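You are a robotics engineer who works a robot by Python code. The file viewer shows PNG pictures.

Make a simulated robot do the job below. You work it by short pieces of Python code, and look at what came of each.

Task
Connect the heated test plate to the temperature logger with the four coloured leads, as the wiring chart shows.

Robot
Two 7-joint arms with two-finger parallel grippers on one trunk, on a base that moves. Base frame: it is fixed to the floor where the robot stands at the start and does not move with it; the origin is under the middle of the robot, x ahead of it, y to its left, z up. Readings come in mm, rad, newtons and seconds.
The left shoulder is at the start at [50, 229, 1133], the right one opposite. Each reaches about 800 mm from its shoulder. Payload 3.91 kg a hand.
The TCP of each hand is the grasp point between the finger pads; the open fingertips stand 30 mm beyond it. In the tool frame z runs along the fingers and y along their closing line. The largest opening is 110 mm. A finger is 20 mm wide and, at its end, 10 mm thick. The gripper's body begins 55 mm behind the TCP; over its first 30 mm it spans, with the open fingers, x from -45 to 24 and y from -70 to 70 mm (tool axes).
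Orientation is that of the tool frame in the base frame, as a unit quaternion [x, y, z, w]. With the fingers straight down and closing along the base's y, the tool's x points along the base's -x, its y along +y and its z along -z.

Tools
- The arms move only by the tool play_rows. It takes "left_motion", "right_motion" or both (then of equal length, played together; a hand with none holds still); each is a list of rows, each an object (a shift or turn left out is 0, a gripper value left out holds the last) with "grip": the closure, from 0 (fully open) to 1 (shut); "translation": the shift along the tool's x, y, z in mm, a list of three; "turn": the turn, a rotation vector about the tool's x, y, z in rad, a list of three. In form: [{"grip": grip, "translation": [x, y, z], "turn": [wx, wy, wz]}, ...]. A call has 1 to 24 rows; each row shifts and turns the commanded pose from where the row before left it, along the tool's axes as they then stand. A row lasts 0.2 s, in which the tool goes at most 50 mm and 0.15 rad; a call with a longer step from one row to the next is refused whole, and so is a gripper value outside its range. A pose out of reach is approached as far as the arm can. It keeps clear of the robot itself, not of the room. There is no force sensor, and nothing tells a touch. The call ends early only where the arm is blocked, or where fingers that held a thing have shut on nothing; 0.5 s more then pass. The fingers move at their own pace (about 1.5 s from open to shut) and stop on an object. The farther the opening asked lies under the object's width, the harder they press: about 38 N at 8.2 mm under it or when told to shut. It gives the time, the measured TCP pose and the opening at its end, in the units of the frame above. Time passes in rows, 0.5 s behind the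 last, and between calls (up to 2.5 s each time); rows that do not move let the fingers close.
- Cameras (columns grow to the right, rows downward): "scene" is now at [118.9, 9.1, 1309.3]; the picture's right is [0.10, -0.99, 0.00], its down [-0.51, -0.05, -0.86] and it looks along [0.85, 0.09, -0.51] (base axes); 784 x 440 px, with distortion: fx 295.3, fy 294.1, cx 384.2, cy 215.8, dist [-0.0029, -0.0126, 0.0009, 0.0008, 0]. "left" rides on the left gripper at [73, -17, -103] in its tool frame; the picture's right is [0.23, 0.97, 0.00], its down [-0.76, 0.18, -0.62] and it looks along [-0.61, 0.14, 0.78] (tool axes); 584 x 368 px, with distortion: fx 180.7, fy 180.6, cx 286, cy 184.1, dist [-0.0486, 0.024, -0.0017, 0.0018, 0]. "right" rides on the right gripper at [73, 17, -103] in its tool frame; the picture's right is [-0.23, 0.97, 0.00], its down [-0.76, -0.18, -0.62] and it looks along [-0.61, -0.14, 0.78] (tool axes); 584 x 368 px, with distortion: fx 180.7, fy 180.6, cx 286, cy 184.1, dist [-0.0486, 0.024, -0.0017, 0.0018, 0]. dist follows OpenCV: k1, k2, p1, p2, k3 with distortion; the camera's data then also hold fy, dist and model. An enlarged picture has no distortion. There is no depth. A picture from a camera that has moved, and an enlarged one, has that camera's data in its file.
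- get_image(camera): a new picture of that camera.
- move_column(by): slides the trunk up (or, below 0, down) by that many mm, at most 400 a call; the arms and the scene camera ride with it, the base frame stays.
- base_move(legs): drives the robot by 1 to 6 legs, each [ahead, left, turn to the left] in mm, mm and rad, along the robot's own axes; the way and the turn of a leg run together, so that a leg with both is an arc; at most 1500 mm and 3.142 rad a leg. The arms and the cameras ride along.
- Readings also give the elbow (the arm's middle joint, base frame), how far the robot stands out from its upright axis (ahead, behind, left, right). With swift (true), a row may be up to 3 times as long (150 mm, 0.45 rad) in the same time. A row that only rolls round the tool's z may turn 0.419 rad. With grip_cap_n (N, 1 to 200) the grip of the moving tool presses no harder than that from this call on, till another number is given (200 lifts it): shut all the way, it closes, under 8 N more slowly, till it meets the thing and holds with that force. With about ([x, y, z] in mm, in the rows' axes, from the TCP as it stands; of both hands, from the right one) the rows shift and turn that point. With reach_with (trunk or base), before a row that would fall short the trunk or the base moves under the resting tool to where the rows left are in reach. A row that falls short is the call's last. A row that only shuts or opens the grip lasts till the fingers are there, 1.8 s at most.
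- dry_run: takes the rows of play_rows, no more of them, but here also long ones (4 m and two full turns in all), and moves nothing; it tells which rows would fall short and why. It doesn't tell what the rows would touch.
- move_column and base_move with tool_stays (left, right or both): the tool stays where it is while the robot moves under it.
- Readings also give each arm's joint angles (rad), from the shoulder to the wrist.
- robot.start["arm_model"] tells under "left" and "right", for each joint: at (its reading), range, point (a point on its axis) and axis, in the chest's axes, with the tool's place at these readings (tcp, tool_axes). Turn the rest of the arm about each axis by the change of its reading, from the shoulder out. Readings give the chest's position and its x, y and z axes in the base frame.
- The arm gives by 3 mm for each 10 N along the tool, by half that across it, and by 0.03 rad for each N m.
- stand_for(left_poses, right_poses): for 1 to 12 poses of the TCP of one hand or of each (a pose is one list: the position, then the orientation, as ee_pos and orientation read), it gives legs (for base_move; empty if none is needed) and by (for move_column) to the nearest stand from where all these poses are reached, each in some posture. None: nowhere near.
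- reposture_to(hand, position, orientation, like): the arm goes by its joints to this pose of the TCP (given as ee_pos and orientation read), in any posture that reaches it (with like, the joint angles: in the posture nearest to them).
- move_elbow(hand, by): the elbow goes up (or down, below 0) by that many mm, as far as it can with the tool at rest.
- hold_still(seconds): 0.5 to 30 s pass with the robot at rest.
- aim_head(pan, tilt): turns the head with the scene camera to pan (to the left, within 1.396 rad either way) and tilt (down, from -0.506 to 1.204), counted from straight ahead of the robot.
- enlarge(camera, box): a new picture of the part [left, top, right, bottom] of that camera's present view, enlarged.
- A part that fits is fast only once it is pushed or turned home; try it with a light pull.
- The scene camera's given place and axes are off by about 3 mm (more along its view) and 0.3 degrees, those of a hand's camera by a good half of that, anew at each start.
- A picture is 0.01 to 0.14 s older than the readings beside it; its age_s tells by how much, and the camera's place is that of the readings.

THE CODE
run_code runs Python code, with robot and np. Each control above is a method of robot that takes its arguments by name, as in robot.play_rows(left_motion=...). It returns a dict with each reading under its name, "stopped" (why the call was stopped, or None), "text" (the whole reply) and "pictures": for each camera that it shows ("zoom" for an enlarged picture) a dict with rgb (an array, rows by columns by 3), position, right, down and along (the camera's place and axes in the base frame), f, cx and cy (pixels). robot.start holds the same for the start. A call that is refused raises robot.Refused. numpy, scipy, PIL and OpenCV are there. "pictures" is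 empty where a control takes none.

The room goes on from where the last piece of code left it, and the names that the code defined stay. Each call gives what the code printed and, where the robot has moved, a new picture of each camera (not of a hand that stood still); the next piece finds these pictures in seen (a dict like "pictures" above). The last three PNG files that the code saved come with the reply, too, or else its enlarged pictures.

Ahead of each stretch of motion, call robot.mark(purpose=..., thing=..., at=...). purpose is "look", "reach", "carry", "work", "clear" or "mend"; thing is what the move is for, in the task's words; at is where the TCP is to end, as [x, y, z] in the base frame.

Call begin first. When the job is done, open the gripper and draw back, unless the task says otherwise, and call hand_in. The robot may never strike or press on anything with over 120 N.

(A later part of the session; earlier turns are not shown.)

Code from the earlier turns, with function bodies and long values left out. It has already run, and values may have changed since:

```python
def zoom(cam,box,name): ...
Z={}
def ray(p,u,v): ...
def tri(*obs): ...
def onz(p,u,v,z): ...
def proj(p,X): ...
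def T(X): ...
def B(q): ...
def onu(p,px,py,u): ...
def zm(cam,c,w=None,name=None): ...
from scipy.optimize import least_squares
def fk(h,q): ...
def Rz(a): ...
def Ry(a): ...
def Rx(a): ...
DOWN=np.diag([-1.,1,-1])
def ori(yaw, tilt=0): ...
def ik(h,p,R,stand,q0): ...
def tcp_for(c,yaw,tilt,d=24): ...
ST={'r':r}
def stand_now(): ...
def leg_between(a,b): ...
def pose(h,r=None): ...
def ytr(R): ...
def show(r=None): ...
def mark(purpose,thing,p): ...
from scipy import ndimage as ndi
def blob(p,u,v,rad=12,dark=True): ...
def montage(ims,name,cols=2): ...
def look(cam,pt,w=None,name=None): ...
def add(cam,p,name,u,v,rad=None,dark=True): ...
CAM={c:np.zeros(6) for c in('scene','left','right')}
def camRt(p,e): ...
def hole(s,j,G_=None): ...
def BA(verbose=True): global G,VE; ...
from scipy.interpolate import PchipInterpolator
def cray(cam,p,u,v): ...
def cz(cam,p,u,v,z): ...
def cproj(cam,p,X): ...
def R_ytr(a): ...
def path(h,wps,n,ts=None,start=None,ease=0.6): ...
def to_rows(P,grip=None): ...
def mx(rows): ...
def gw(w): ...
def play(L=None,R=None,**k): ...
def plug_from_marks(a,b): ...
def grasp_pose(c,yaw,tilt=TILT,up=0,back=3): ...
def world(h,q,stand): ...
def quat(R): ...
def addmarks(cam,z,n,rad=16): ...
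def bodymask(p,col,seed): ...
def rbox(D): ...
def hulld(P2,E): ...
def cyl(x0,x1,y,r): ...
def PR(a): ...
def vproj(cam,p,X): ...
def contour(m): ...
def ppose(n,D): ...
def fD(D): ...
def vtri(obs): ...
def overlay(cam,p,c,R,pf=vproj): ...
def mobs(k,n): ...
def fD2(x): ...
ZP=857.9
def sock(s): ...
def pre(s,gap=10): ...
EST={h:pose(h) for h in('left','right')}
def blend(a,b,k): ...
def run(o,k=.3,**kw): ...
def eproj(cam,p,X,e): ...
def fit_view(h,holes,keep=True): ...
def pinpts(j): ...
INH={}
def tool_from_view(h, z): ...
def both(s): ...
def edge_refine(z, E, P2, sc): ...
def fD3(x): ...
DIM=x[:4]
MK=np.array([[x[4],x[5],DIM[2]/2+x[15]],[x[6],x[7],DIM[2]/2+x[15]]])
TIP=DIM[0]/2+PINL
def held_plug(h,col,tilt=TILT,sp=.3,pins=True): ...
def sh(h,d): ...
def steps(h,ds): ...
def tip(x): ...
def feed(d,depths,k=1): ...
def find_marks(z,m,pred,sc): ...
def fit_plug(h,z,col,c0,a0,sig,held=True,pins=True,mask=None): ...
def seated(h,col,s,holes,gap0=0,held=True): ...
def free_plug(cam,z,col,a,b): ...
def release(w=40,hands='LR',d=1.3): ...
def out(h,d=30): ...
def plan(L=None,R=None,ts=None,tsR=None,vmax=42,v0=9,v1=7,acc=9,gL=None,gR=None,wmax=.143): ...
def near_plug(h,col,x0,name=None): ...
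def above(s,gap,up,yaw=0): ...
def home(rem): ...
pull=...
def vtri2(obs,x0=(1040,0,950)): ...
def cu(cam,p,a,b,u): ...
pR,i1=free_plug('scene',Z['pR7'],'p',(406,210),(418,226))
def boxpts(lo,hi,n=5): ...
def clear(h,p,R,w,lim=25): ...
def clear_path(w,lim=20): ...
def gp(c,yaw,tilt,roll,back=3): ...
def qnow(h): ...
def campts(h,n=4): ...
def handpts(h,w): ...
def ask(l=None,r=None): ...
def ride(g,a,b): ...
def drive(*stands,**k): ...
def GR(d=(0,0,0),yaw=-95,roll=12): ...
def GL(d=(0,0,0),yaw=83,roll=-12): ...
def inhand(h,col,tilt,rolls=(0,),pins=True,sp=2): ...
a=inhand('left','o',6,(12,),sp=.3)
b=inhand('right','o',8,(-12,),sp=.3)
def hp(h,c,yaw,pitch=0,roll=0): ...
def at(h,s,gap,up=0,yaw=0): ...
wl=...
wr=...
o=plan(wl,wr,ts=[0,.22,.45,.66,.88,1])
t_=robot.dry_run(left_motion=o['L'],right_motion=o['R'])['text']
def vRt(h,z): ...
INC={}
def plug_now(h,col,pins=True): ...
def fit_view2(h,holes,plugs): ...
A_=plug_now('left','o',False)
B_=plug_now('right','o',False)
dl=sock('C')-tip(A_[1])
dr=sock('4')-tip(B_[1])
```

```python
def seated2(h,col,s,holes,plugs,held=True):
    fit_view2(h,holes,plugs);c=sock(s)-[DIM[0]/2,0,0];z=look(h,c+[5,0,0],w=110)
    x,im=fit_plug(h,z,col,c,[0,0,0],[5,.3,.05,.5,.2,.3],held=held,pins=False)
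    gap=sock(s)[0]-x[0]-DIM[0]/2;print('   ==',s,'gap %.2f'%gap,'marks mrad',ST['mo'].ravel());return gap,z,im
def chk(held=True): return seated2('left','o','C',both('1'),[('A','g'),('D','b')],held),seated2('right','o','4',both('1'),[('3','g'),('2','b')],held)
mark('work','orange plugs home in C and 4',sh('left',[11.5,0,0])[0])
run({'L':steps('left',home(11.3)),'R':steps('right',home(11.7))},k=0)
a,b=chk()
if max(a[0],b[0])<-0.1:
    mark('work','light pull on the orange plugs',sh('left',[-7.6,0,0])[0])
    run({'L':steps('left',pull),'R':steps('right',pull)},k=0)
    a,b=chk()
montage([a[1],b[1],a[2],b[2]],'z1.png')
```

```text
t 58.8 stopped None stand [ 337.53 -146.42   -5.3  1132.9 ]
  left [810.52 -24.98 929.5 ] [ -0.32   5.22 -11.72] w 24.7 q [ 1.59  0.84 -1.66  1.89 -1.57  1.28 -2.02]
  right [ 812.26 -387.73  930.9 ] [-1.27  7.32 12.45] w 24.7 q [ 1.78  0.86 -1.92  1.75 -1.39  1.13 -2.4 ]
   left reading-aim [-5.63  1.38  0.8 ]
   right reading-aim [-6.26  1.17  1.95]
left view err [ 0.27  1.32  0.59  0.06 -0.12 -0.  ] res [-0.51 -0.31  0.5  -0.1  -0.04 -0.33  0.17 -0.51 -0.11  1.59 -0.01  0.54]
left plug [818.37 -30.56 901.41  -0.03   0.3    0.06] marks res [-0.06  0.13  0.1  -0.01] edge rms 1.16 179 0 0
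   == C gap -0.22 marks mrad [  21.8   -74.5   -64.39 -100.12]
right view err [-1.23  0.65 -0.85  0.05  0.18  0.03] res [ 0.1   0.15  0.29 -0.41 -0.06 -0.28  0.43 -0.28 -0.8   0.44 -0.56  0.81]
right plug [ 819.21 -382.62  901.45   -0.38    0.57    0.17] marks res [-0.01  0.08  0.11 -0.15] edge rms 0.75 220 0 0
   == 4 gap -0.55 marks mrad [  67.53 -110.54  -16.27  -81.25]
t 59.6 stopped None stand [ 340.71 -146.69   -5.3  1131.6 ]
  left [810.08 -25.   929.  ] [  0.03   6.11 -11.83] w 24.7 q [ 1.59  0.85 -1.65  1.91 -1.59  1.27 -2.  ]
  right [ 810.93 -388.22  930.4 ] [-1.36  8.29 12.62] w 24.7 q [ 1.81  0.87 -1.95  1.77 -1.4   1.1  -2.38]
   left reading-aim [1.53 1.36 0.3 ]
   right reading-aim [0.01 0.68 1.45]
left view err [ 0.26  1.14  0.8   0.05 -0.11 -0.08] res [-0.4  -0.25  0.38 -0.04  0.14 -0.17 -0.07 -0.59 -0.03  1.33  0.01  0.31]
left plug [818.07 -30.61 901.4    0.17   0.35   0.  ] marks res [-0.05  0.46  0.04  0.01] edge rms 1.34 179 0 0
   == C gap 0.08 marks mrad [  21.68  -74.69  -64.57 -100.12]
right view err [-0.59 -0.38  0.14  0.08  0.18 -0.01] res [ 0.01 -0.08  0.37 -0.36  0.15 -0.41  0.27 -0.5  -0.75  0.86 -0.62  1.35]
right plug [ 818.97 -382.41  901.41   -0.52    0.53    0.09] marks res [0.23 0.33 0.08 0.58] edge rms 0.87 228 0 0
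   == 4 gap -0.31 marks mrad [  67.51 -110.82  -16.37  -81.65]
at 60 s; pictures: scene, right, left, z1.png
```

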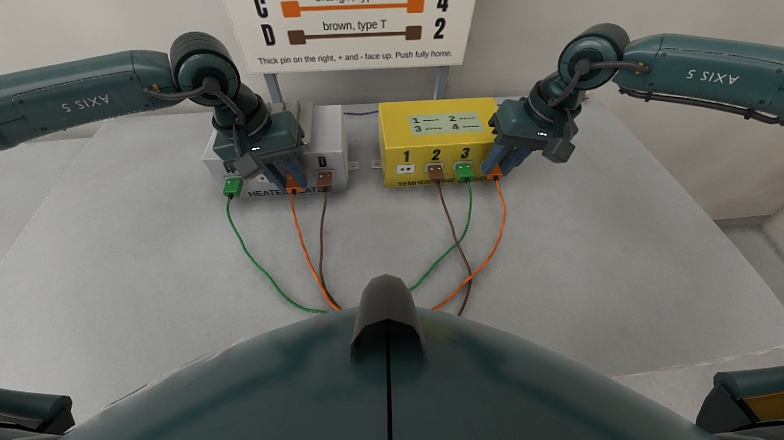

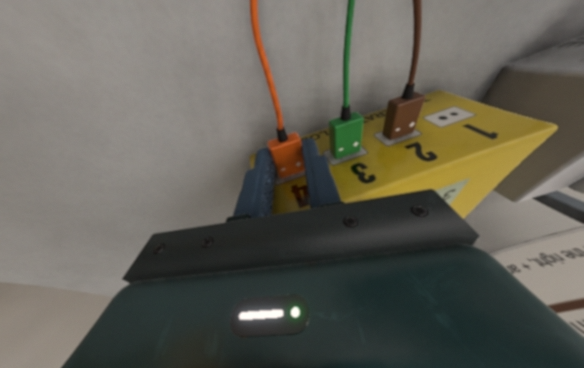

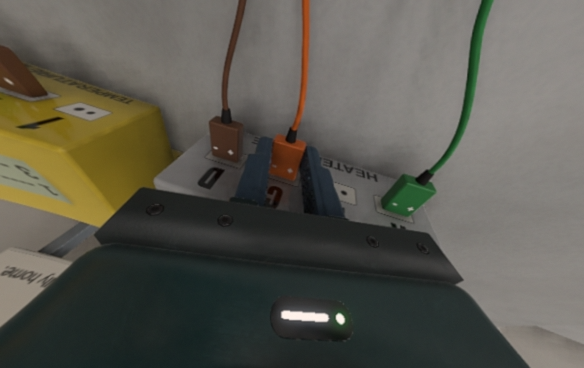

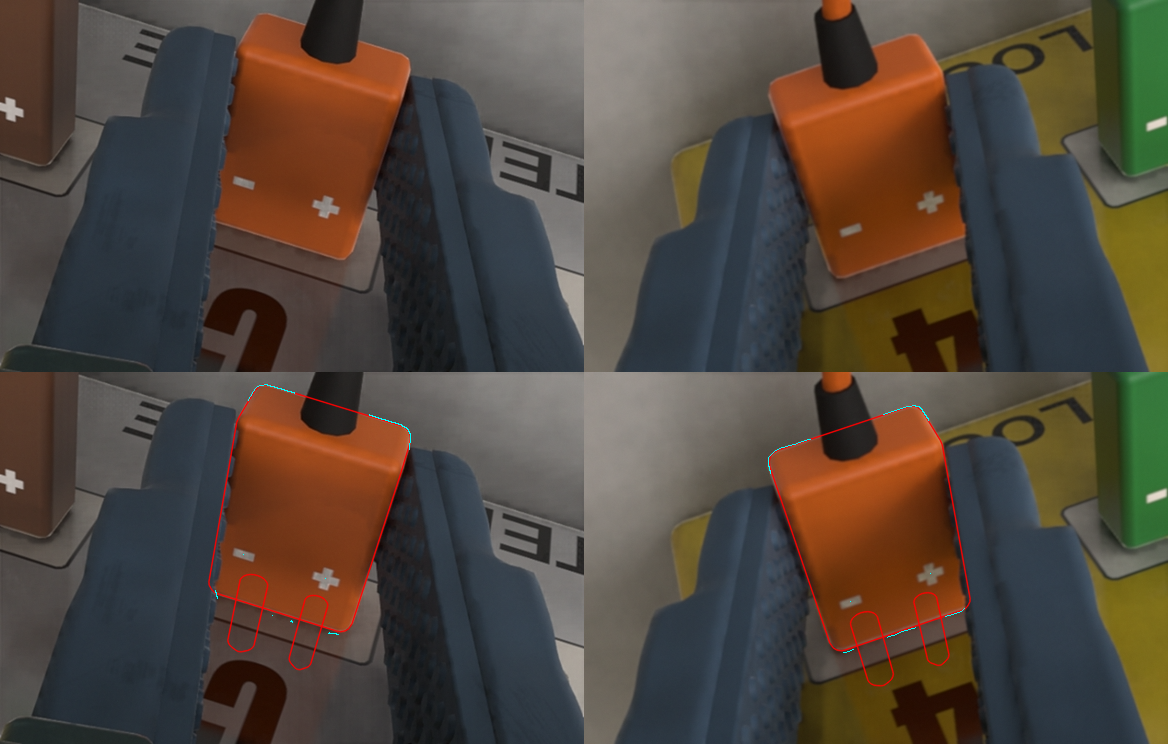

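```python
def prof(h,z,X):
    q=vproj(h,z,X);im=z['rgb'].astype(float)
    return np.stack([ndi.map_coordinates(im[...,c],[q[...,1],q[...,0]],order=1) for c in range(3)],-1)
def frame_line(h,z,s,dv=(-6,6),show_=False):
    zs=np.arange(2,15,.02);X=sock(s)+np.array([[[0,v,t] for v in np.linspace(*dv,40)] for t in zs])
    P=ndi.gaussian_filter1d(prof(h,z,X).mean(1),4,axis=0);g=P.sum(1)
    zb=zs[np.argmin(np.where(zs>9,g-ndi.gaussian_filter1d(g,50),1e9))]
    rg_=(P[:,0]-P[:,1])**2+(P[:,1]-P[:,2])**2;d=np.abs(np.gradient(np.sqrt(rg_)));ze=zs[np.argmax(np.where(zs<8.5,d,0))]
    return zb,ze
def local_gap(h,z,s):
    zb,ze=frame_line(h,z,s);t=vRt(h,z)[1];P=sock(s)+[0,0,ze+ZB-zb];k=(t[2]-P[2])/(P[0]-t[0]);r=DIM[3]
    z0=DIM[2]/2-r+r*np.hypot(1,k)-k*r
    print(s,'border %.2f edge %.2f local gap %.2f'%(zb,ze,(z0-(ze+ZB-zb))/k))
print(frame_line('right',look('right',sock('1')),'1'),frame_line('right',Z['r4_2'],'2'));ZB=frame_line('right',Z['r4_2'],'2')[0]
local_gap('left',a[1],'C');local_gap('right',b[1],'4')
for h,s in(('left','A'),('left','D'),('right','3'),('right','2')): local_gap(h,look(h,sock(s)),s)
```

```text
(np.float64(11.020000000000008), np.float64(3.080000000000001)) (np.float64(10.940000000000008), np.float64(3.120000000000001))
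C border 11.06 edge 5.16 local gap 0.14
4 border 11.04 edge 5.42 local gap -0.08
A border 11.14 edge 5.32 local gap 0.07
D border 11.06 edge 5.40 local gap -0.07
3 border 11.12 edge 5.32 local gap 0.09
2 border 11.08 edge 5.16 local gap 0.21
at 60 s; pictures: 500_zoom.png, 502_zoom.png, 504_zoom.png
```

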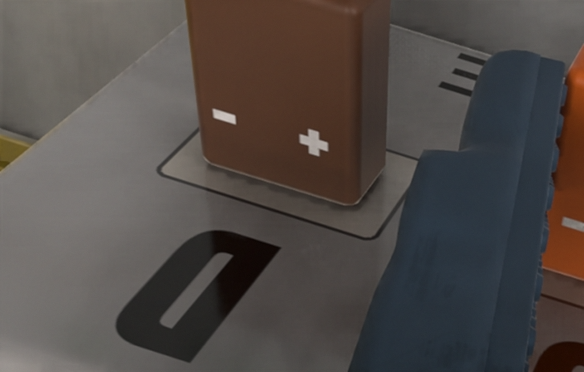

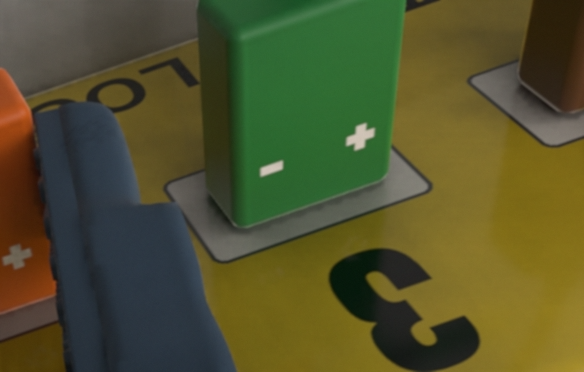

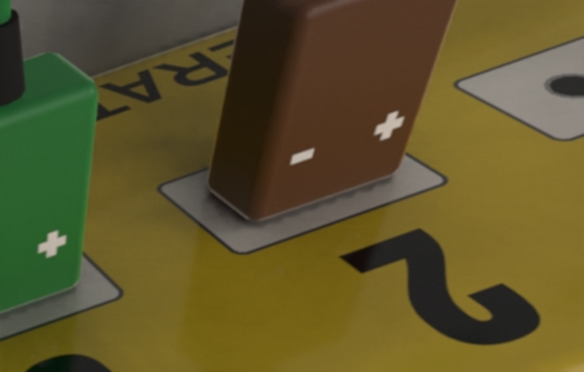

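```python
pR2,_=fit_plug('right',Z['pR9'],'p',pR[:3],pR[3:],[10,10,.5,10,.1,.1],held=False)
cp=np.array([1106.3,-709.8,ZP])
for du in(0,20,40,60): print(du,ask(r=gp(cp-[du,0,0],-89,12,8)))
S_P=(278,-475,50)
def GP(d=(0,0,0),yaw=-89,tilt=12,roll=8): return gp(cp+[-1,0,1.3]+d,yaw,tilt,roll,3)
pullw=[GP(),GP((0,-40,22),-89,16,9),GP((-5,-190,60),-90,32,17),GP((-28,-320,85),-92,48,26),gp((940,-1115,950),-100,42,16),gp((750,-1115,950),-114,22,8)]
def tract(P,L0=(1092.3,-40.2),n=200):
    L=np.array(L0);X=PchipInterpolator(np.arange(len(P)),[g[0][:2]+g[1][:2,2]*27 for g in P]);o=[]
    for s in np.linspace(0,len(P)-1,n*(len(P)-1)+1):
        h=X(s);d=h-L;k=np.linalg.norm(d)
        if k>668: L=h-d/k*668
        o.append(np.r_[L,np.degrees(np.arctan2(-d[1],-d[0]))])
    return np.array(o)
pull2=[gp((600,-1110,950),-125,18,8),gp((440,-1060,950),-134,14,8)]
tr_=tract(pullw+pull2);print(tr_[::200]);print('at post',tr_[np.argmin(abs(tr_[:,1]+310))],tr_[np.argmin(abs(tr_[:,1]+360))])
q=np.array([1.6,1.3,-1.8,.8,-1.6,1.3,-1.])
for g in pullw:
    q,e=ik('right',*g,(*S_P,1132),q);print(q,round(e,1),world('right',q,(*S_P,1132))[2][3],clear('right',*g,40,40))
for s in np.linspace(0,1,5):
    st=np.array(S_P)*(1-s)+s*np.array([300,-450,-25]);q,e=ik('right',*pullw[-1],(*st,1132),q);print(st,q,round(e,1))
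for g in pull2:
    q,e=ik('right',*g,(*st,1132),q);print(q,round(e,1))
print(ik('left',*gp((*tr_[-1,:2],ZP),tr_[-1,2],12,0),(*st,1132),qnow('left')))
```

```text
right plug [1107.29 -712.    857.74  -88.83   -0.02    0.  ] marks res [ 0.02 -0.15 -0.07 -0.1 ] edge rms 0.39 292 26 40
0 ([[375.0, -900.0, 0.0], [0.0, 0.0, 1.571]], 0.0, array([  630.9 , -1077.5 ,    84.71]))
20 ([[375.0, -900.0, 0.0], [0.0, 0.0, 1.571]], 0.0, array([  630.9 , -1077.5 ,    84.71]))
40 ([[375.0, -900.0, 0.0], [0.0, 0.0, 1.571]], 0.0, array([  630.9 , -1077.5 ,    84.71]))
60 ([[375.0, -900.0, 0.0], [0.0, 0.0, 1.571]], 0.0, array([  630.9 , -1077.5 ,    84.71]))
[[1092.3   -40.2    91.12]
 [1093.04  -79.05   91.05]
 [1095.09 -229.09   90.46]
 [1094.49 -359.39   88.55]
 [1084.78 -460.15   77.53]
 [1061.32 -520.81   62.34]
 [1018.49 -585.69   51.39]
 [ 963.84 -640.9    38.64]]
at post [1095.24 -309.99   89.62] [1094.48 -359.91   88.53]
[ 1.49  1.26 -1.82  0.55 -1.54  1.28 -1.38] 0.0 [ 779.25 -684.13 1118.58] [('fing', 'wall', 38.0), ('fing', 'table', -1.2), ('body', 'wall', 27.4)]
[ 1.56  1.32 -1.83  0.57 -1.64  1.31 -1.4 ] 0.0 [ 773.78 -699.53 1125.89] [('fing', 'wall', 38.3), ('fing', 'table', 19.8), ('body', 'wall', 28.4)]
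[ 1.62  1.49 -1.85  0.58 -1.96  1.19 -1.38] 0.0 [ 749.92 -746.93 1128.42] [('body', 'wall', 39.5)]
[ 1.48  1.53 -1.97  0.4  -2.03  0.95 -1.24] 0.0 [ 741.49 -759.6  1121.58] []
[ 1.35  1.96 -1.7   0.8  -2.05  1.13 -1.37] 0.0 [ 647.44 -848.29 1151.11] []
[ 1.39  2.5  -1.62  1.23 -1.78  1.36 -1.47] 0.0 [ 491.37 -891.56 1174.27] []
[ 278. -475.   50.] [ 1.39  2.5  -1.62  1.23 -1.78  1.36 -1.47] 0.0
[ 283.5  -468.75   31.25] [ 1.33  2.11 -1.47  1.36 -1.84  1.46 -1.29] 0.0
[ 289.  -462.5   12.5] [ 1.41  1.61 -1.36  1.29 -1.99  1.61 -1.24] 0.0
[ 294.5  -456.25   -6.25] [ 1.51  1.03 -1.4   1.   -2.07  1.63 -1.3 ] 0.0
[ 300. -450.  -25.] [ 1.59  0.23 -1.43  0.13 -2.08  1.42 -1.64] 5.6
[ 1.61  0.36 -1.34  0.06 -2.1   1.6  -1.67] 82.2
[ 1.63  0.59 -1.19  0.06 -2.19  1.8  -1.75] 192.0
(array([ 1.48, -0.2 , -1.74,  0.13, -1.65,  1.4 , -1.68]), np.float64(20.811229125506127))
at 60 s; pictures: scene
```

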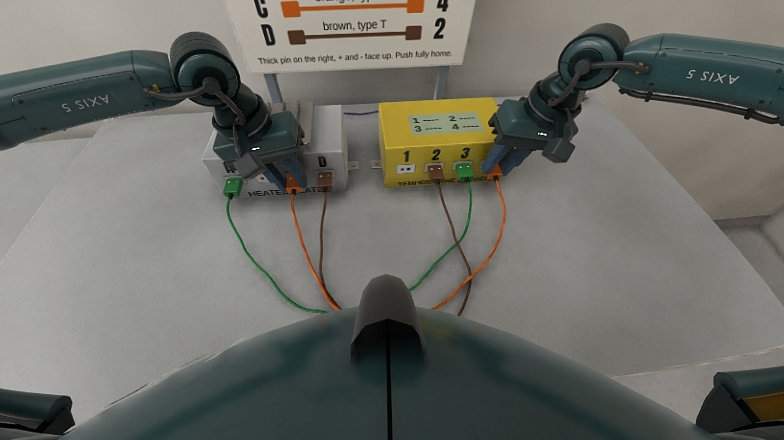

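```python
s0=np.array(stand_now()[:3])
def probe(i,j,k):
    st=s0+np.r_[Rz(s0[2])[:2,:2]@[75*i,75*j],30*k];M=Rz(st[2]);A={}
    for h,sg in(('left',1),('right',-1)):
        P=[]
        for az in(0,60):
            w=np.array([50+545*np.cos(np.radians(az)),sg*(229+545*np.sin(np.radians(az))),1010])
            P.append(list(map(float,B(M@w+[st[0],st[1],0])))+quat(M@DOWN))
        A[h+'_poses']=P
    o=robot.stand_for(**A);return st,o['legs'],o['by']
for a in[(0,0,0),(-1,-4,2),(-1,-5,2),(0,-4,1),(0,-4,2),(0,-5,1),(0,-5,0),(0,-4,0),(0,-5,-1),(0,-4,-1),(-1,-5,-1),(-1,-6,-1),(-1,-6,2)]: print(a,probe(*a))
```

```text
(0, 0, 0) (array([ 340.71, -146.69,   -5.3 ]), [], 100.0)
(-1, -4, 2) (array([ 238.3 , -438.47,   54.7 ]), [[-75.0, -225.0, 0.0], [0.0, 0.0, 1.047]], 0.0)
(-1, -5, 2) (array([ 231.36, -513.15,   54.7 ]), [[-75.0, -300.0, 0.0], [0.0, 0.0, 1.047]], 0.0)
(0, -4, 1) (array([ 312.97, -445.4 ,   24.7 ]), None, None)
(0, -4, 2) (array([ 312.97, -445.4 ,   54.7 ]), None, None)
(0, -5, 1) (array([ 306.04, -520.08,   24.7 ]), None, None)
(0, -5, 0) (array([ 306.04, -520.08,   -5.3 ]), None, None)
(0, -4, 0) (array([ 312.97, -445.4 ,   -5.3 ]), [[0.0, -300.0, 0.0]], 100.0)
(0, -5, -1) (array([ 306.04, -520.08,  -35.3 ]), None, None)
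(0, -4, -1) (array([ 312.97, -445.4 ,  -35.3 ]), None, None)
(-1, -5, -1) (array([ 231.36, -513.15,  -35.3 ]), [[-75.0, -375.0, 0.0], [0.0, 0.0, -0.524]], 100.0)
(-1, -6, -1) (array([ 224.43, -587.83,  -35.3 ]), [[-75.0, -450.0, 0.0], [0.0, 0.0, -0.524]], 100.0)
(-1, -6, 2) (array([ 224.43, -587.83,   54.7 ]), [[-75.0, -375.0, 0.0], [0.0, 0.0, 1.047]], 0.0)
at 60 s; pictures: scene
```

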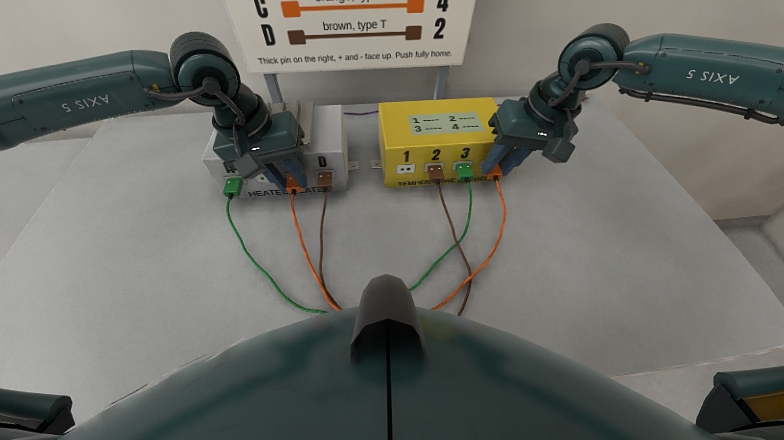

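```python
S_P=(266,-520,60);S_Q=(256,-465,-25)
def GP(d=(0,0,0),yaw=-87,tilt=12,roll=10): return gp(cp+[-1.5,0,2.]+d,yaw,tilt,roll,3)
def arc(a,b,s):
    l=leg_between(a,b);th=l[2]*s;Vm=np.eye(2) if abs(th)<1e-4 else np.array([[np.sin(th),-(1-np.cos(th))],[1-np.cos(th),np.sin(th)]])/th
    return np.r_[np.array(a[:2])+Rz(a[2])[:2,:2]@Vm@np.array(l[:2])*s,a[2]+np.degrees(th)]
hold=gp((895,-585,1000),-50,12,10);q=qnow('right')
for s in np.linspace(0,1,7):
    st=arc(s0,S_P,s);q,e=ik('right',*hold,(*st,1132),q);print(st,q,round(e,1),'leg',Rz(-st[2])[:2,:2]@([500,-708]-st[:2]))
pullw=[GP(),GP((2,-40,22),-87,16,11),GP((-2,-190,60),-86,32,17),GP((-26,-320,85),-84,46,24),gp((975,-1100,950),-82,46,20),gp((800,-1080,950),-78,42,14)]
pull2=[gp((560,-1060,950),-100,26,10),gp((270,-985,950),-120,14,10)]
tr_=tract(pullw+pull2);print(tr_[::200])
for g in pullw:
    q,e=ik('right',*g,(*S_P,1132),q);print(q,round(e,1),clear('right',*g,40,40))
for s in np.linspace(0,1,6):
    st=arc(S_P,S_Q,s);q,e=ik('right',*pullw[-1],(*st,1132),q);print(st,q,round(e,1),'leg',Rz(-st[2])[:2,:2]@([500,-708]-st[:2]))
for g in pull2:
    q[3]=max(q[3],1);q,e=ik('right',*g,(*st,1132),q);print(q,round(e,1))
print(ik('left',*gp((*tr_[-1,:2],ZP),tr_[-1,2],12,0),(*st,1132),np.array([1.6,.2,-1.7,1.2,-1.6,1.3,-1.5])))
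```

```text
[ 340.71 -146.69   -5.3 ] [ 1.98  0.9  -1.98  1.3  -1.43  1.31 -1.98] 0.0 leg [ 210.5  -544.18]
[ 299.03 -199.04    5.58] [ 2.04  1.05 -2.01  1.39 -1.49  1.35 -1.85] 0.0 leg [ 150.54 -526.09]
[ 267.98 -258.32   16.46] [ 2.11  1.22 -2.03  1.5  -1.58  1.43 -1.71] 0.0 leg [  95.07 -497.  ]
[ 248.68 -322.4    27.35] [ 2.17  1.4  -2.02  1.62 -1.67  1.53 -1.58] 0.0 leg [  46.09 -457.96]
[ 241.83 -388.97   38.23] [ 2.22  1.59 -1.96  1.75 -1.77  1.68 -1.46] 0.0 leg [   5.37 -410.37]
[ 247.67 -455.64   49.12] [ 2.24  1.78 -1.87  1.89 -1.85  1.83 -1.35] 0.0 leg [ -25.64 -355.95]
[ 266. -520.   60.] [ 2.23  1.96 -1.76  2.03 -1.89  1.98 -1.24] 0.0 leg [ -45.81 -296.65]
[[1092.3   -40.2    91.07]
 [1093.1   -79.08   91.17]
 [1095.51 -229.1    90.62]
 [1095.2  -359.36   88.58]
 [1089.1  -439.23   80.14]
 [1078.57 -470.45   65.31]
 [1012.73 -565.57   47.4 ]
 [ 864.95 -675.85   27.33]]
[ 1.73  1.51 -2.08  0.73 -1.56  1.23 -1.3 ] 0.0 [('fing', 'wall', 39.7), ('fing', 'table', -1.4), ('body', 'wall', 31.3)]
[ 1.79  1.56 -2.02  0.72 -1.71  1.28 -1.33] 0.0 [('fing', 'wall', 38.3), ('fing', 'table', 19.6), ('body', 'wall', 31.5)]
[ 1.72  1.73 -1.84  0.71 -2.08  1.21 -1.4 ] 0.0 []
[ 1.64  1.88 -1.84  0.67 -2.26  0.99 -1.35] 0.0 []
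[ 1.53  2.27 -1.74  1.05 -2.26  0.98 -1.43] 0.0 []
[ 0.58  2.54 -2.12  1.72 -2.14  0.28 -0.69] 0.0 []
[ 266. -520.   60.] [ 0.58  2.54 -2.12  1.72 -2.14  0.28 -0.69] 0.0 leg [ -45.81 -296.65]
[ 257.46 -511.25   43.  ] [ 0.4   2.39 -1.6   1.8  -2.05  0.51 -0.78] 0.0 leg [  43.2  -309.31]
[ 251.85 -500.38   26.  ] [ 0.24  2.15 -0.99  1.74 -2.01  0.82 -0.93] 0.0 leg [ 132.02 -295.39]
[ 249.66 -488.35    9.  ] [-0.57  2.29 -0.22  1.56 -1.81  0.75 -0.94] 0.0 leg [ 212.9  -256.11]
[ 251.08 -476.2    -8.  ] [-1.01  2.54  0.31  1.25 -1.66  0.81 -1.14] 0.0 leg [ 278.75 -194.9 ]
[ 256. -465.  -25.] [-1.12  2.54  0.77  1.33 -1.91  0.88 -1.23] 85.9 leg [ 323.84 -117.11]
[-0.91  2.26  0.67  1.71 -1.71  1.22 -1.03] 0.0
[-1.02  1.05  1.3   2.48 -1.87  1.87 -1.13] 0.5
(array([ 1.52, -0.09, -1.78,  0.52, -1.64,  1.42, -1.59]), np.float64(0.017499153537710015))
at 60 s; pictures: none, as the robot has not moved
```

```python
S_P=(265,-545,55);S_Q=(255,-470,-32)
hold=gp((905,-600,1000),-55,12,10)
pullw=[GP(),GP((2,-40,22),-87,16,11),GP((-2,-190,60),-87,30,16),GP((-26,-320,85),-89,40,21),gp((985,-1095,950),-94,34,15),gp((865,-1040,955),-102,18,10),gp((765,-850,960),-108,12,10)]
pull2=[gp((540,-885,950),-116,12,10),gp((335,-905,950),-122,12,10)]
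tr_=tract(pullw+pull2);print(tr_[::200])
seq=[('hold',hold,s0)]+[('step',hold,arc(s0,S_P,s)) for s in(.33,.66,1)]+[('hover',GP((-3,0,35)),S_P)]+[('pull',g,S_P) for g in pullw]+[('turn',pullw[-1],arc(S_P,S_Q,s)) for s in(.25,.5,.75,1)]+[('pull2',g,S_Q) for g in pull2]
q=qnow('right')
for n,g,st in seq:
    q,e=ik('right',*g,(*st[:3],1132),q);print(n,np.array(st[:3]),q,round(e,1),world('right',q,(*st[:3],1132))[2][3].round(),'leg',(Rz(-st[2])[:2,:2]@(np.array([500,-708])-st[:2])).round())
rows=to_rows([EST['right']]+[ride(g,st,s0) for n,g,st in seq]);print(len(rows),sum(np.linalg.norm(r['translation']) for r in rows))
print(robot.dry_run(right_motion=rows)['text'])
```

```text
[[1092.3   -40.2    91.07]
 [1093.1   -79.08   91.17]
 [1095.51 -229.09   90.62]
 [1095.22 -359.32   88.6 ]
 [1089.97 -432.55   80.99]
 [1089.78 -433.65   69.63]
 [1089.78 -433.65   51.94]
 [1058.77 -459.94   39.23]
 [ 911.37 -562.2    30.64]]
hold [ 340.71 -146.69   -5.3 ] [ 1.97  0.87 -1.99  1.21 -1.42  1.32 -1.95] 0.0 [ 549. -621. 1207.] leg [ 211. -544.]
step [ 268.95 -266.28   14.6 ] [ 2.07  1.13 -2.04  1.41 -1.56  1.4  -1.66] 0.0 [ 574. -706. 1196.] leg [ 112. -486.]
step [ 242.18 -403.17   34.5 ] [ 2.18  1.43 -2.    1.66 -1.72  1.6  -1.37] 0.0 [ 630. -784. 1159.] leg [  40. -397.]
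step [ 265. -545.   55.] [ 2.22  1.75 -1.87  1.94 -1.83  1.87 -1.08] 0.0 [ 719. -833. 1105.] leg [   1. -286.]
hover [ 265 -545   55] [ 1.75  1.36 -1.99  0.75 -1.62  1.33 -1.23] 0.0 [ 774. -740. 1139.] leg [   1. -286.]
pull [ 265 -545   55] [ 1.62  1.32 -2.    0.68 -1.52  1.24 -1.25] 0.0 [ 778. -727. 1129.] leg [   1. -286.]
pull [ 265 -545   55] [ 1.7   1.38 -2.    0.7  -1.64  1.28 -1.27] 0.0 [ 772. -744. 1134.] leg [   1. -286.]
pull [ 265 -545   55] [ 1.77  1.57 -1.93  0.71 -2.01  1.26 -1.34] 0.0 [ 746. -798. 1129.] leg [   1. -286.]
pull [ 265 -545   55] [ 1.74  1.71 -1.85  0.62 -2.21  1.13 -1.39] 0.0 [ 723. -830. 1123.] leg [   1. -286.]
pull [ 265 -545   55] [ 1.65  2.   -1.61  0.85 -2.2   1.29 -1.53] 0.0 [ 656. -892. 1123.] leg [   1. -286.]
pull [ 265 -545   55] [ 1.66  2.38 -1.47  1.41 -2.    1.6  -1.38] 0.0 [ 548. -938. 1116.] leg [   1. -286.]
pull [ 265 -545   55] [ 1.85  2.54 -1.47  2.21 -1.89  1.98 -0.73] 1.8 [ 505. -938. 1066.] leg [   1. -286.]
turn [ 251.61 -529.16   33.25] [ 1.81  1.89 -1.63  2.08 -1.81  1.86 -0.52] 0.0 [ 521. -986. 1112.] leg [ 110. -286.]
turn [ 245.04 -509.49   11.5 ] [ 1.72  1.24 -1.64  1.79 -1.76  1.73 -0.52] 0.0 [ 512. -982. 1149.] leg [ 210. -245.]
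turn [ 246.23 -488.79  -10.25] [ 1.68  0.64 -1.62  1.38 -1.76  1.65 -0.69] 0.0 [ 480. -935. 1159.] leg [ 289. -171.]
turn [ 255. -470.  -32.] [ 1.65  0.   -1.61  0.78 -1.75  1.56 -1.02] 0.0 [ 448. -839. 1157.] leg [334. -72.]
pull2 [ 255 -470  -32] [ 1.68  0.76 -1.62  1.94 -1.74  1.67 -0.49] 0.0 [ 273. -985. 1157.] leg [334. -72.]
pull2 [ 255 -470  -32] [ 1.5   1.43 -1.36  2.48 -1.7   1.77 -0.52] 13.9 [  69. -982. 1132.] leg [334. -72.]
18 2928.2116814653605
right hand would fall short: row 18 (row 18: joint 4 at its end (1 is at the shoulder); short by 15.0 mm and 0.0 rad; the last pose is in reach with the trunk moved by -50.0 mm; with reach_with the robot looks for a place from which the rows are in reach)
at 60 s; pictures: scene
```

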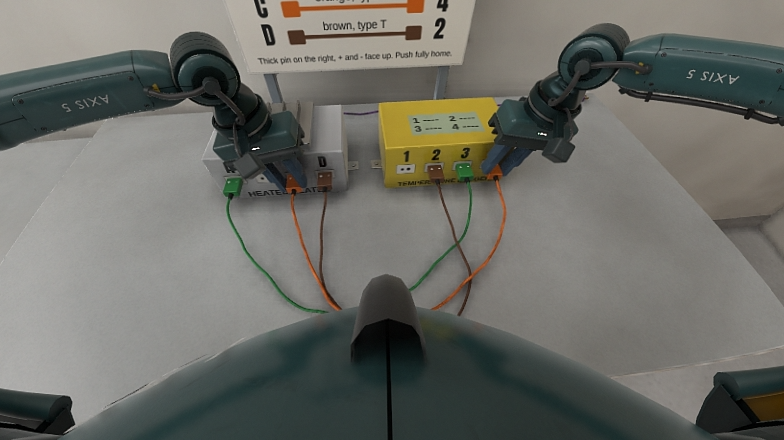

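```python
S_P=(263,-532,56)
mark('clear','orange plugs',out('left')[0]);release(37,d=1.5)
local_gap('left',look('left',sock('C')),'C');local_gap('right',look('right',sock('4')),'4')
restL=gp((770,-15,1000),0,12,0)
o=plan([out('left',30),gp((785,-20,975),0,10,-4),restL],[out('right',30),gp((825,-480,985),-24,11,11),hold],ts=[0,.2,.6,1],gR=gw(41));clear_path(41)
mark('reach','purple lead, logger-end plug',GP()[0])
st=run(o)
if not st: drive(S_P,tool_stays='right')
```

```text
t 60.3 stopped None stand [ 340.35 -146.74   -5.3  1131.7 ]
  left [809.41 -26.67 927.2 ] [ -0.58   5.93 -11.86] w 36.9 q [ 1.59  0.84 -1.66  1.91 -1.59  1.27 -2.01]
  right [ 811.58 -388.96  930.9 ] [-1.36  8.29 12.62] w 36.7 q [ 1.81  0.87 -1.95  1.77 -1.4   1.1  -2.39]
   left reading-aim [-0.64 -0.31 -1.5 ]
   right reading-aim [-0.84 -0.06  1.95]
C border 13.02 edge 7.26 local gap 0.02
4 border 12.56 edge 6.88 local gap -0.03
rows 13 [(np.float64(18.3), np.float64(0.051)), (np.float64(29.9), np.float64(0.137))]
left {('fing', 'plate'): (12.3, 0), ('body', 'slab'): (9.2, 0), ('body', 'fins'): (17.4, 0)}
right {('fing', 'logger'): (9.1, 0)}
t 63.5 stopped None stand [ 340.4  -146.65   -5.3  1132.8 ]
  left [ 761.79  -13.6  1027.  ] [ 0.16 11.69  0.22] w 36.9 q [ 1.86  0.83 -1.62  2.11 -1.52  1.57 -1.77]
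  right [ 896.71 -596.49 1025.  ] [-56.95  11.45  10.25] w 40.6 q [ 1.95  0.88 -1.96  1.2  -1.44  1.33 -1.96]
   left reading-aim [0.29 1.4  1.08]
   right reading-aim [ 0.28 -0.88 -0.53]
t 72.4 stopped None stand [ 273.48 -524.28   55.77 1132.2 ]
  left [ 362.39  -90.71 1024.1 ] [61.35 11.69  0.06] w 36.9 q [ 1.86  0.83 -1.62  2.11 -1.52  1.57 -1.77]
  right [ 902.11 -589.85 1026.7 ] [-57.03  11.89  10.39] w 40.6 q [ 2.3   1.84 -1.89  1.96 -1.89  1.93 -1.15]
at 72 s; pictures: scene, right, left, 528_zoom.png, 530_zoom.png
```

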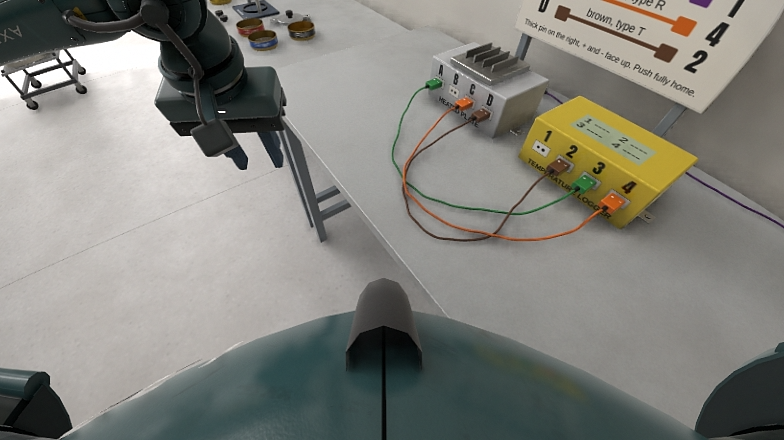

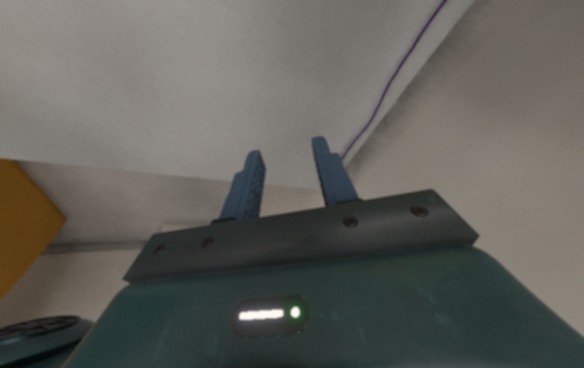

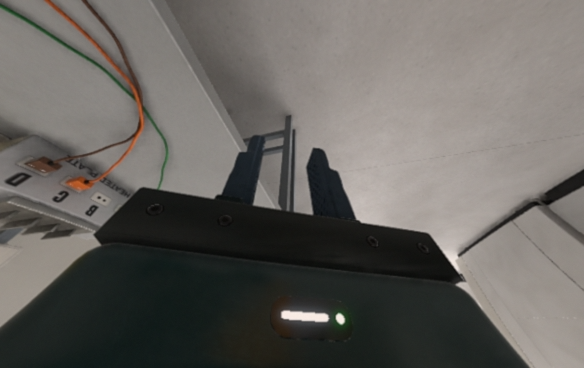

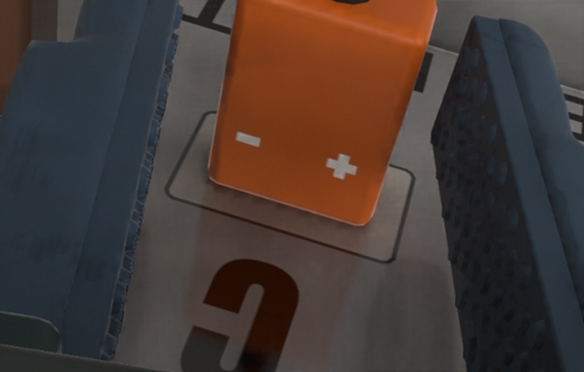

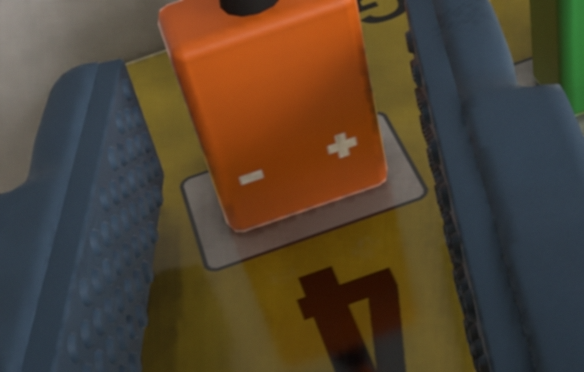

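```python
def GP(d=(0,0,0),yaw=-88,tilt=12,roll=6): return gp(cp+[-1.5,0,1.2]+d,yaw,tilt,roll,3)
o=plan(None,[GP((-40,18,70),-83,12,7),GP((-3,1,26)),GP((0,0,5))],ts=[0,.58,.85,1]);clear_path(41,45)
t_=robot.dry_run(right_motion=o['R'])['text'];print(t_,ik('right',*GP(),stand_now(),np.array([1.62,1.32,-2,.68,-1.52,1.24,-1.25])))
if t_.startswith('every'):
    mark('reach','purple lead, logger-end plug',GP()[0]);run(o)
    b,i2=near_plug('right','p',np.r_[cp,-88.8,0,0]);montage([i2],'z1.png',1)
```

```text
rows 12 [(np.float64(39.2), np.float64(0.1))]
right {('fing', 'table'): (4.6, 12), ('body', 'wall'): (25.0, 12), ('fing', 'wall'): (37.2, 12), ('wrist', 'wall'): (38.6, 12)}
every row is in reach (array([ 1.59,  1.33, -1.99,  0.59, -1.46,  1.3 , -1.34]), np.float64(0.0031987266411901325))
t 75.3 stopped None stand [ 273.39 -524.24   55.77 1132.6 ]
  left [ 361.99  -90.64 1024.1 ] [61.35 11.69  0.06] w 36.9 q [ 1.86  0.83 -1.62  2.11 -1.52  1.57 -1.77]
  right [1101.15 -702.09  889.5 ] [-89.46  11.73   6.2 ] w 40.6 q [ 1.64  1.32 -2.07  0.56 -1.42  1.29 -1.37]
   right reading-aim [-0.64 -0.7  -0.38]
right plug [1107.86 -710.93  858.55  -88.63   -0.26   -0.06] marks res [-0.32 -0.55 -0.6  -0.31] edge rms 0.60 693 68 82
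   in tool [-2.43  3.11 32.64] yaw diff 0.83
at 75 s; pictures: scene, right, z1.png
```

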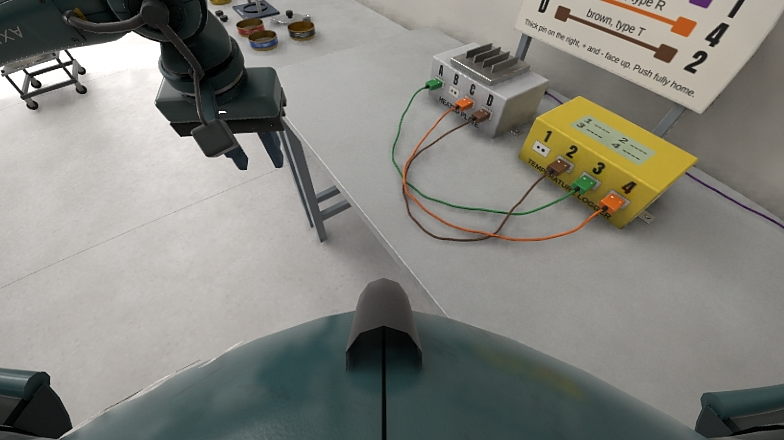

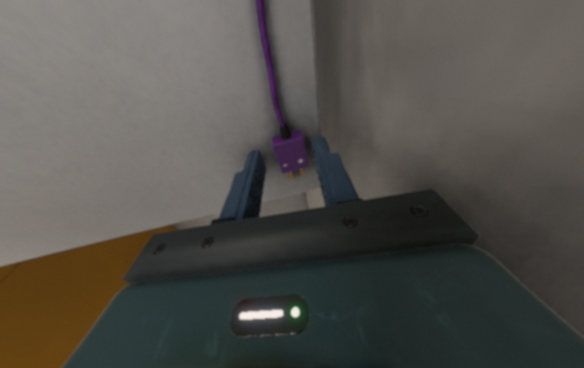

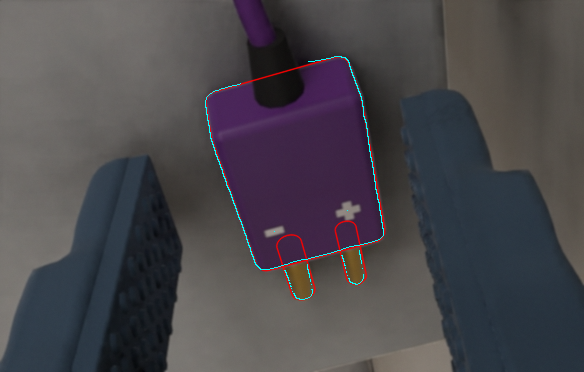

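```python
R_=steps('right',[[1.5,.5,-3],[2.5,.8,-5]])
for r_ in R_: r_['grip']=gw(33)
run({'R':R_+[{'grip':1.}]})
assert 22<ST['r']['right_grip_width']<26.5
b=inhand('right','p',12,(-6,),sp=.5);montage([b[2],b[1]],'z1.png')
pullw=[GP((2,-40,22),-88,16,8),GP((-2,-190,58),-88,30,15),GP((-26,-320,80),-89,42,21),gp((985,-1095,945),-94,36,15)]
o=plan(None,pullw,ts=[0,.13,.45,.75,1],vmax=24,v0=6,wmax=.12);clear_path(25,45)
t_=robot.dry_run(right_motion=o['R'])['text'];print(t_)
if t_.startswith('every'):
    mark('carry','purple lead out from behind the chart',pullw[-1][0]);run(o)
    Z['pL10']=look('scene',(1089,-433,858),name='z2.png')
```

```text
t 76.6 stopped None stand [ 273.39 -524.24   55.77 1132.6 ]
  left [ 362.08  -90.68 1024.1 ] [61.35 11.69  0.06] w 36.9 q [ 1.86  0.83 -1.62  2.11 -1.52  1.57 -1.77]
  right [1102.78 -701.19  884.6 ] [-89.46  11.73   6.2 ] w 24.4 q [ 1.59  1.29 -2.06  0.5  -1.37  1.28 -1.39]
   right reading-aim [-1.32 -0.39 -0.17]
right plug [1107.75 -710.7   858.6   -88.19   -0.96   -0.26] marks res [ 0.07 -0.58 -0.37 -0.23] edge rms 0.66 305 68 72
   in hand [-4.07  1.89 27.77] rel ypr [-0.1  -0.74 -6.33] marks [ 68.52 -96.08 -16.98 -71.59]
rows 21 [(np.float64(23.6), np.float64(0.054))]
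right {('fing', 'wall'): (43.3, 0), ('fing', 'table'): (0.2, 0), ('body', 'wall'): (23.2, 0), ('wrist', 'wall'): (36.8, 0)}
every row is in reach
t 81.3 stopped None stand [ 273.39 -524.24   55.77 1132.3 ]
  left [ 361.99  -90.64 1024.1 ] [61.35 11.69  0.06] w 36.9 q [ 1.85  0.83 -1.61  2.11 -1.53  1.58 -1.77]
  right [  980.21 -1074.26   966.2 ] [-104.67   34.5    18.48] w 24.4 q [ 1.79  2.01 -1.61  0.77 -2.34  1.27 -1.61]
   right reading-aim [-0.55  1.82  0.49]
at 81 s; pictures: scene, right, z1.png, z2.png
```

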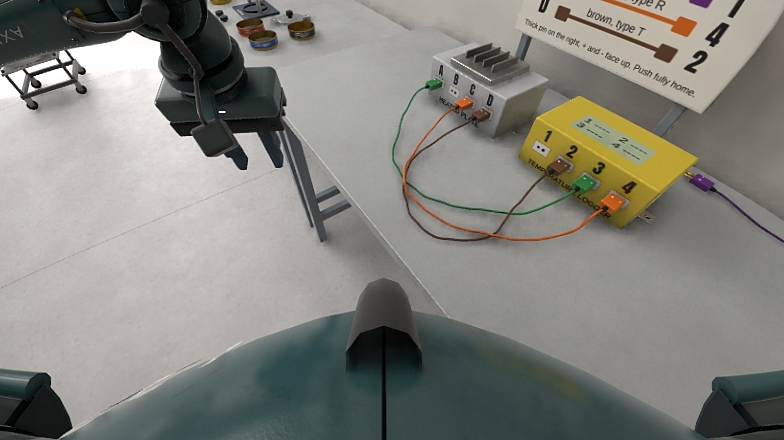

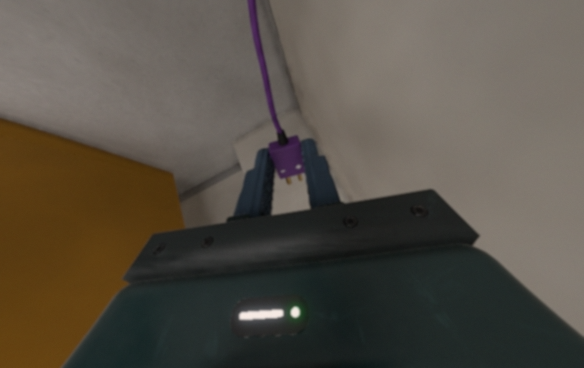

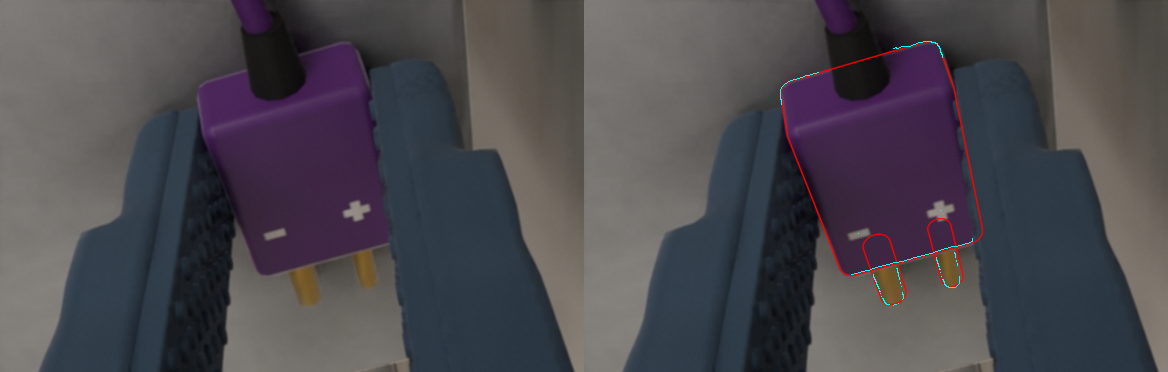

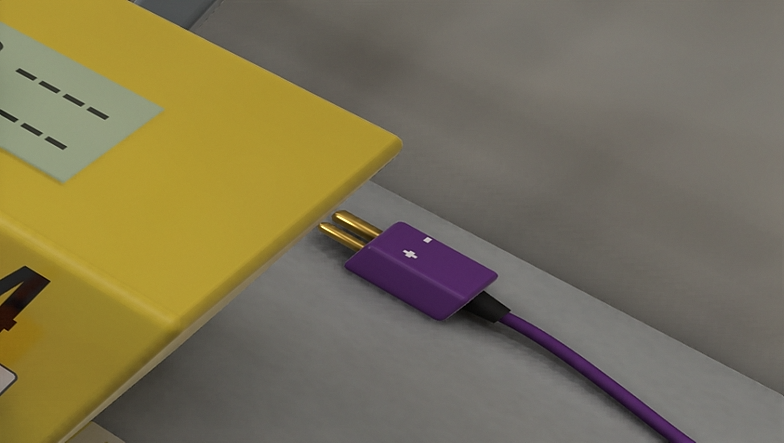

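```python
pL2,_=free_plug('scene',Z['pL10'],'p',(410,254),(427,240))
p,R=pose('right');z=look('right',p+R@[-6,0,27],w=110)
x,im=fit_plug('right',z,'p',p+R@INH['right'][0],ytr(R@INH['right'][1]@DOWN),[3,3,3,1,.5,1]);print(ST['mo'].ravel(),R.T@(x[:3]-p),ytr((R@DOWN.T@Ry(12)).T@PR(x[3:])@DOWN))
Rc,t=vRt('right',z);INC['right']=(Rc.T@(x[:3]-t),Rc.T@PR(x[3:]))
s1=np.array(stand_now()[:3]);S_Q=(254,-458,-32)
back=[gp((885,-1040,960),-101,20,10),gp((780,-850,975),-106,14,10)]
pull2=[gp((560,-905,955),-116,12,8),gp((335,-945,950),-122,12,6)]
tr_=tract([pullw[-1]]+back+pull2,pL2[:2]);print(tr_[::200])
seq=[('back',g,s1) for g in back]+[('turn',back[-1],arc(s1,S_Q,s)) for s in(.15,.3,.45,.6,.8,1)]+[('pull2',g,S_Q) for g in pull2]
q=qnow('right')
for n,g,st in seq:
    q,e=ik('right',*g,(*st[:3],1132),q);print(n,np.array(st[:3]),q,round(e,1),world('right',q,(*st[:3],1132))[2][3].round(),'leg',(Rz(-st[2])[:2,:2]@(np.array([500,-708])-st[:2])).round(),'L',ride(EST['left'],s1,st)[0].round())
print(robot.dry_run(right_motion=to_rows([EST['right']]+[ride(g,st,s1) for n,g,st in seq]))['text'])
print(ik('left',*gp((*tr_[-1,:2],ZP),tr_[-1,2],12,0),(*S_Q,1132),qnow('left')))
```

```text
scene plug [1085.71 -443.24  857.91  133.96    0.01   -0.18] marks res [ 0.29 -3.03 -0.31  3.13] edge rms 0.77 24 0 10
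right plug [  985.38 -1098.46   946.48  -100.83    22.33    10.15] marks res [-0.29 -0.17  0.02  0.01] edge rms 0.46 303 80 96
[ 68.28 -96.61 -17.15 -72.24] [-7.04  1.43 30.81] [-0.45 -0.62 -6.45]
[[1085.71 -443.24   81.21]
 [1085.71 -443.24   71.38]
 [1085.71 -443.24   52.96]
 [1064.1  -462.6    41.18]
 [ 900.37 -584.29   32.43]]
back [ 273.39 -524.24   55.77] [ 1.77  2.34 -1.43  1.3  -2.15  1.66 -1.51] 0.0 [ 576. -908. 1094.] leg [ -24. -291.] L [ 362.  -91. 1024.]
back [ 273.39 -524.24   55.77] [ 1.8   2.54 -1.4   2.14 -1.89  1.98 -0.83] 5.5 [ 516. -917. 1081.] leg [ -24. -291.] L [ 362.  -91. 1024.]
turn [ 264.2  -517.47   42.61] [ 1.79  2.17 -1.5   2.11 -1.85  1.94 -0.68] 0.0 [ 524. -953. 1099.] leg [  45. -300.] L [ 450. -116. 1024.]
turn [ 256.8  -508.78   29.44] [ 1.76  1.77 -1.57  1.99 -1.81  1.87 -0.6 ] 0.0 [ 530. -971. 1124.] leg [ 114. -293.] L [ 529. -160. 1024.]
turn [ 251.56 -498.64   16.27] [ 1.72  1.37 -1.58  1.81 -1.79  1.8  -0.59] 0.0 [ 525. -970. 1144.] leg [ 180. -271.] L [ 596. -221. 1024.]
turn [ 248.78 -487.57    3.11] [ 1.69  0.99 -1.59  1.58 -1.79  1.75 -0.66] 0.0 [ 510. -951. 1155.] leg [ 239. -234.] L [ 647. -295. 1024.]
turn [ 249.11 -472.38  -14.45] [ 1.67  0.48 -1.58  1.19 -1.8   1.67 -0.84] 0.0 [ 482. -899. 1161.] leg [ 302. -166.] L [ 687. -409. 1024.]
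turn [ 254. -458.  -32.] [ 1.66 -0.1  -1.58  0.56 -1.8   1.57 -1.18] 0.0 [ 461. -798. 1160.] leg [341. -82.] L [ 691. -530. 1024.]
pull2 [ 254 -458  -32] [ 1.65  0.73 -1.58  1.77 -1.74  1.69 -0.64] 0.0 [ 280. -970. 1152.] leg [341. -82.] L [ 691. -530. 1024.]
pull2 [ 254 -458  -32] [ 1.67  1.49 -1.56  2.35 -1.7   1.73 -0.72] 0.0 [  50. -963. 1137.] leg [341. -82.] L [ 691. -530. 1024.]
every row is in reach
(array([ 1.55,  0.44, -1.76,  1.04, -1.69,  1.42, -1.38]), np.float64(0.009388504932076427))
at 81 s; pictures: scene, 548_zoom.png
```

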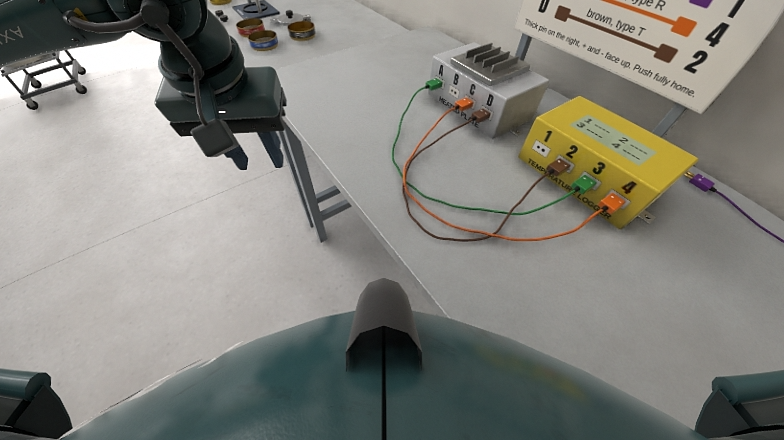

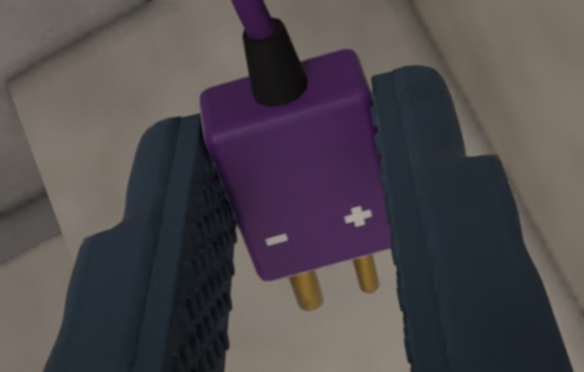

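```python
S_Q=(254,-448,-28)
back=[gp((890,-1035,960),-101,20,10),gp((785,-840,970),-106,14,10)]
o=plan(None,back,ts=[0,.4,1],vmax=32)
t_=robot.dry_run(right_motion=o['R'])['text'];print(t_)
if t_.startswith('every'):
    mark('carry','purple lead round the logger',back[-1][0])
    if not run(o): drive(S_Q,tool_stays='right')
```

```text
rows 14 [(np.float64(31.3), np.float64(0.083))]
every row is in reach
t 84.5 stopped None stand [ 273.39 -524.24   55.77 1131.7 ]
  left [ 362.12  -90.59 1024.5 ] [61.35 11.69  0.06] w 36.9 q [ 1.85  0.83 -1.61  2.11 -1.52  1.58 -1.77]
  right [ 783.36 -829.75  994.3 ] [-108.19   13.99   10.15] w 24.4 q [ 1.65  2.55 -1.42  2.14 -1.82  1.84 -0.78]
   right reading-aim [ 0.06 -0.03 -1.02]
t 96.3 stopped None stand [ 247.98 -442.65  -26.39 1132.5 ]
  left [ 687.93 -475.77 1024.8 ] [-21.12  11.72   0.19] w 36.9 q [ 1.86  0.83 -1.62  2.11 -1.52  1.57 -1.77]
  right [ 791.46 -817.53  994.4 ] [-107.32   14.09   10.37] w 24.4 q [ 1.63  0.03 -1.51  0.68 -1.89  1.61 -1.12]
at 96 s; pictures: scene, right, left
```

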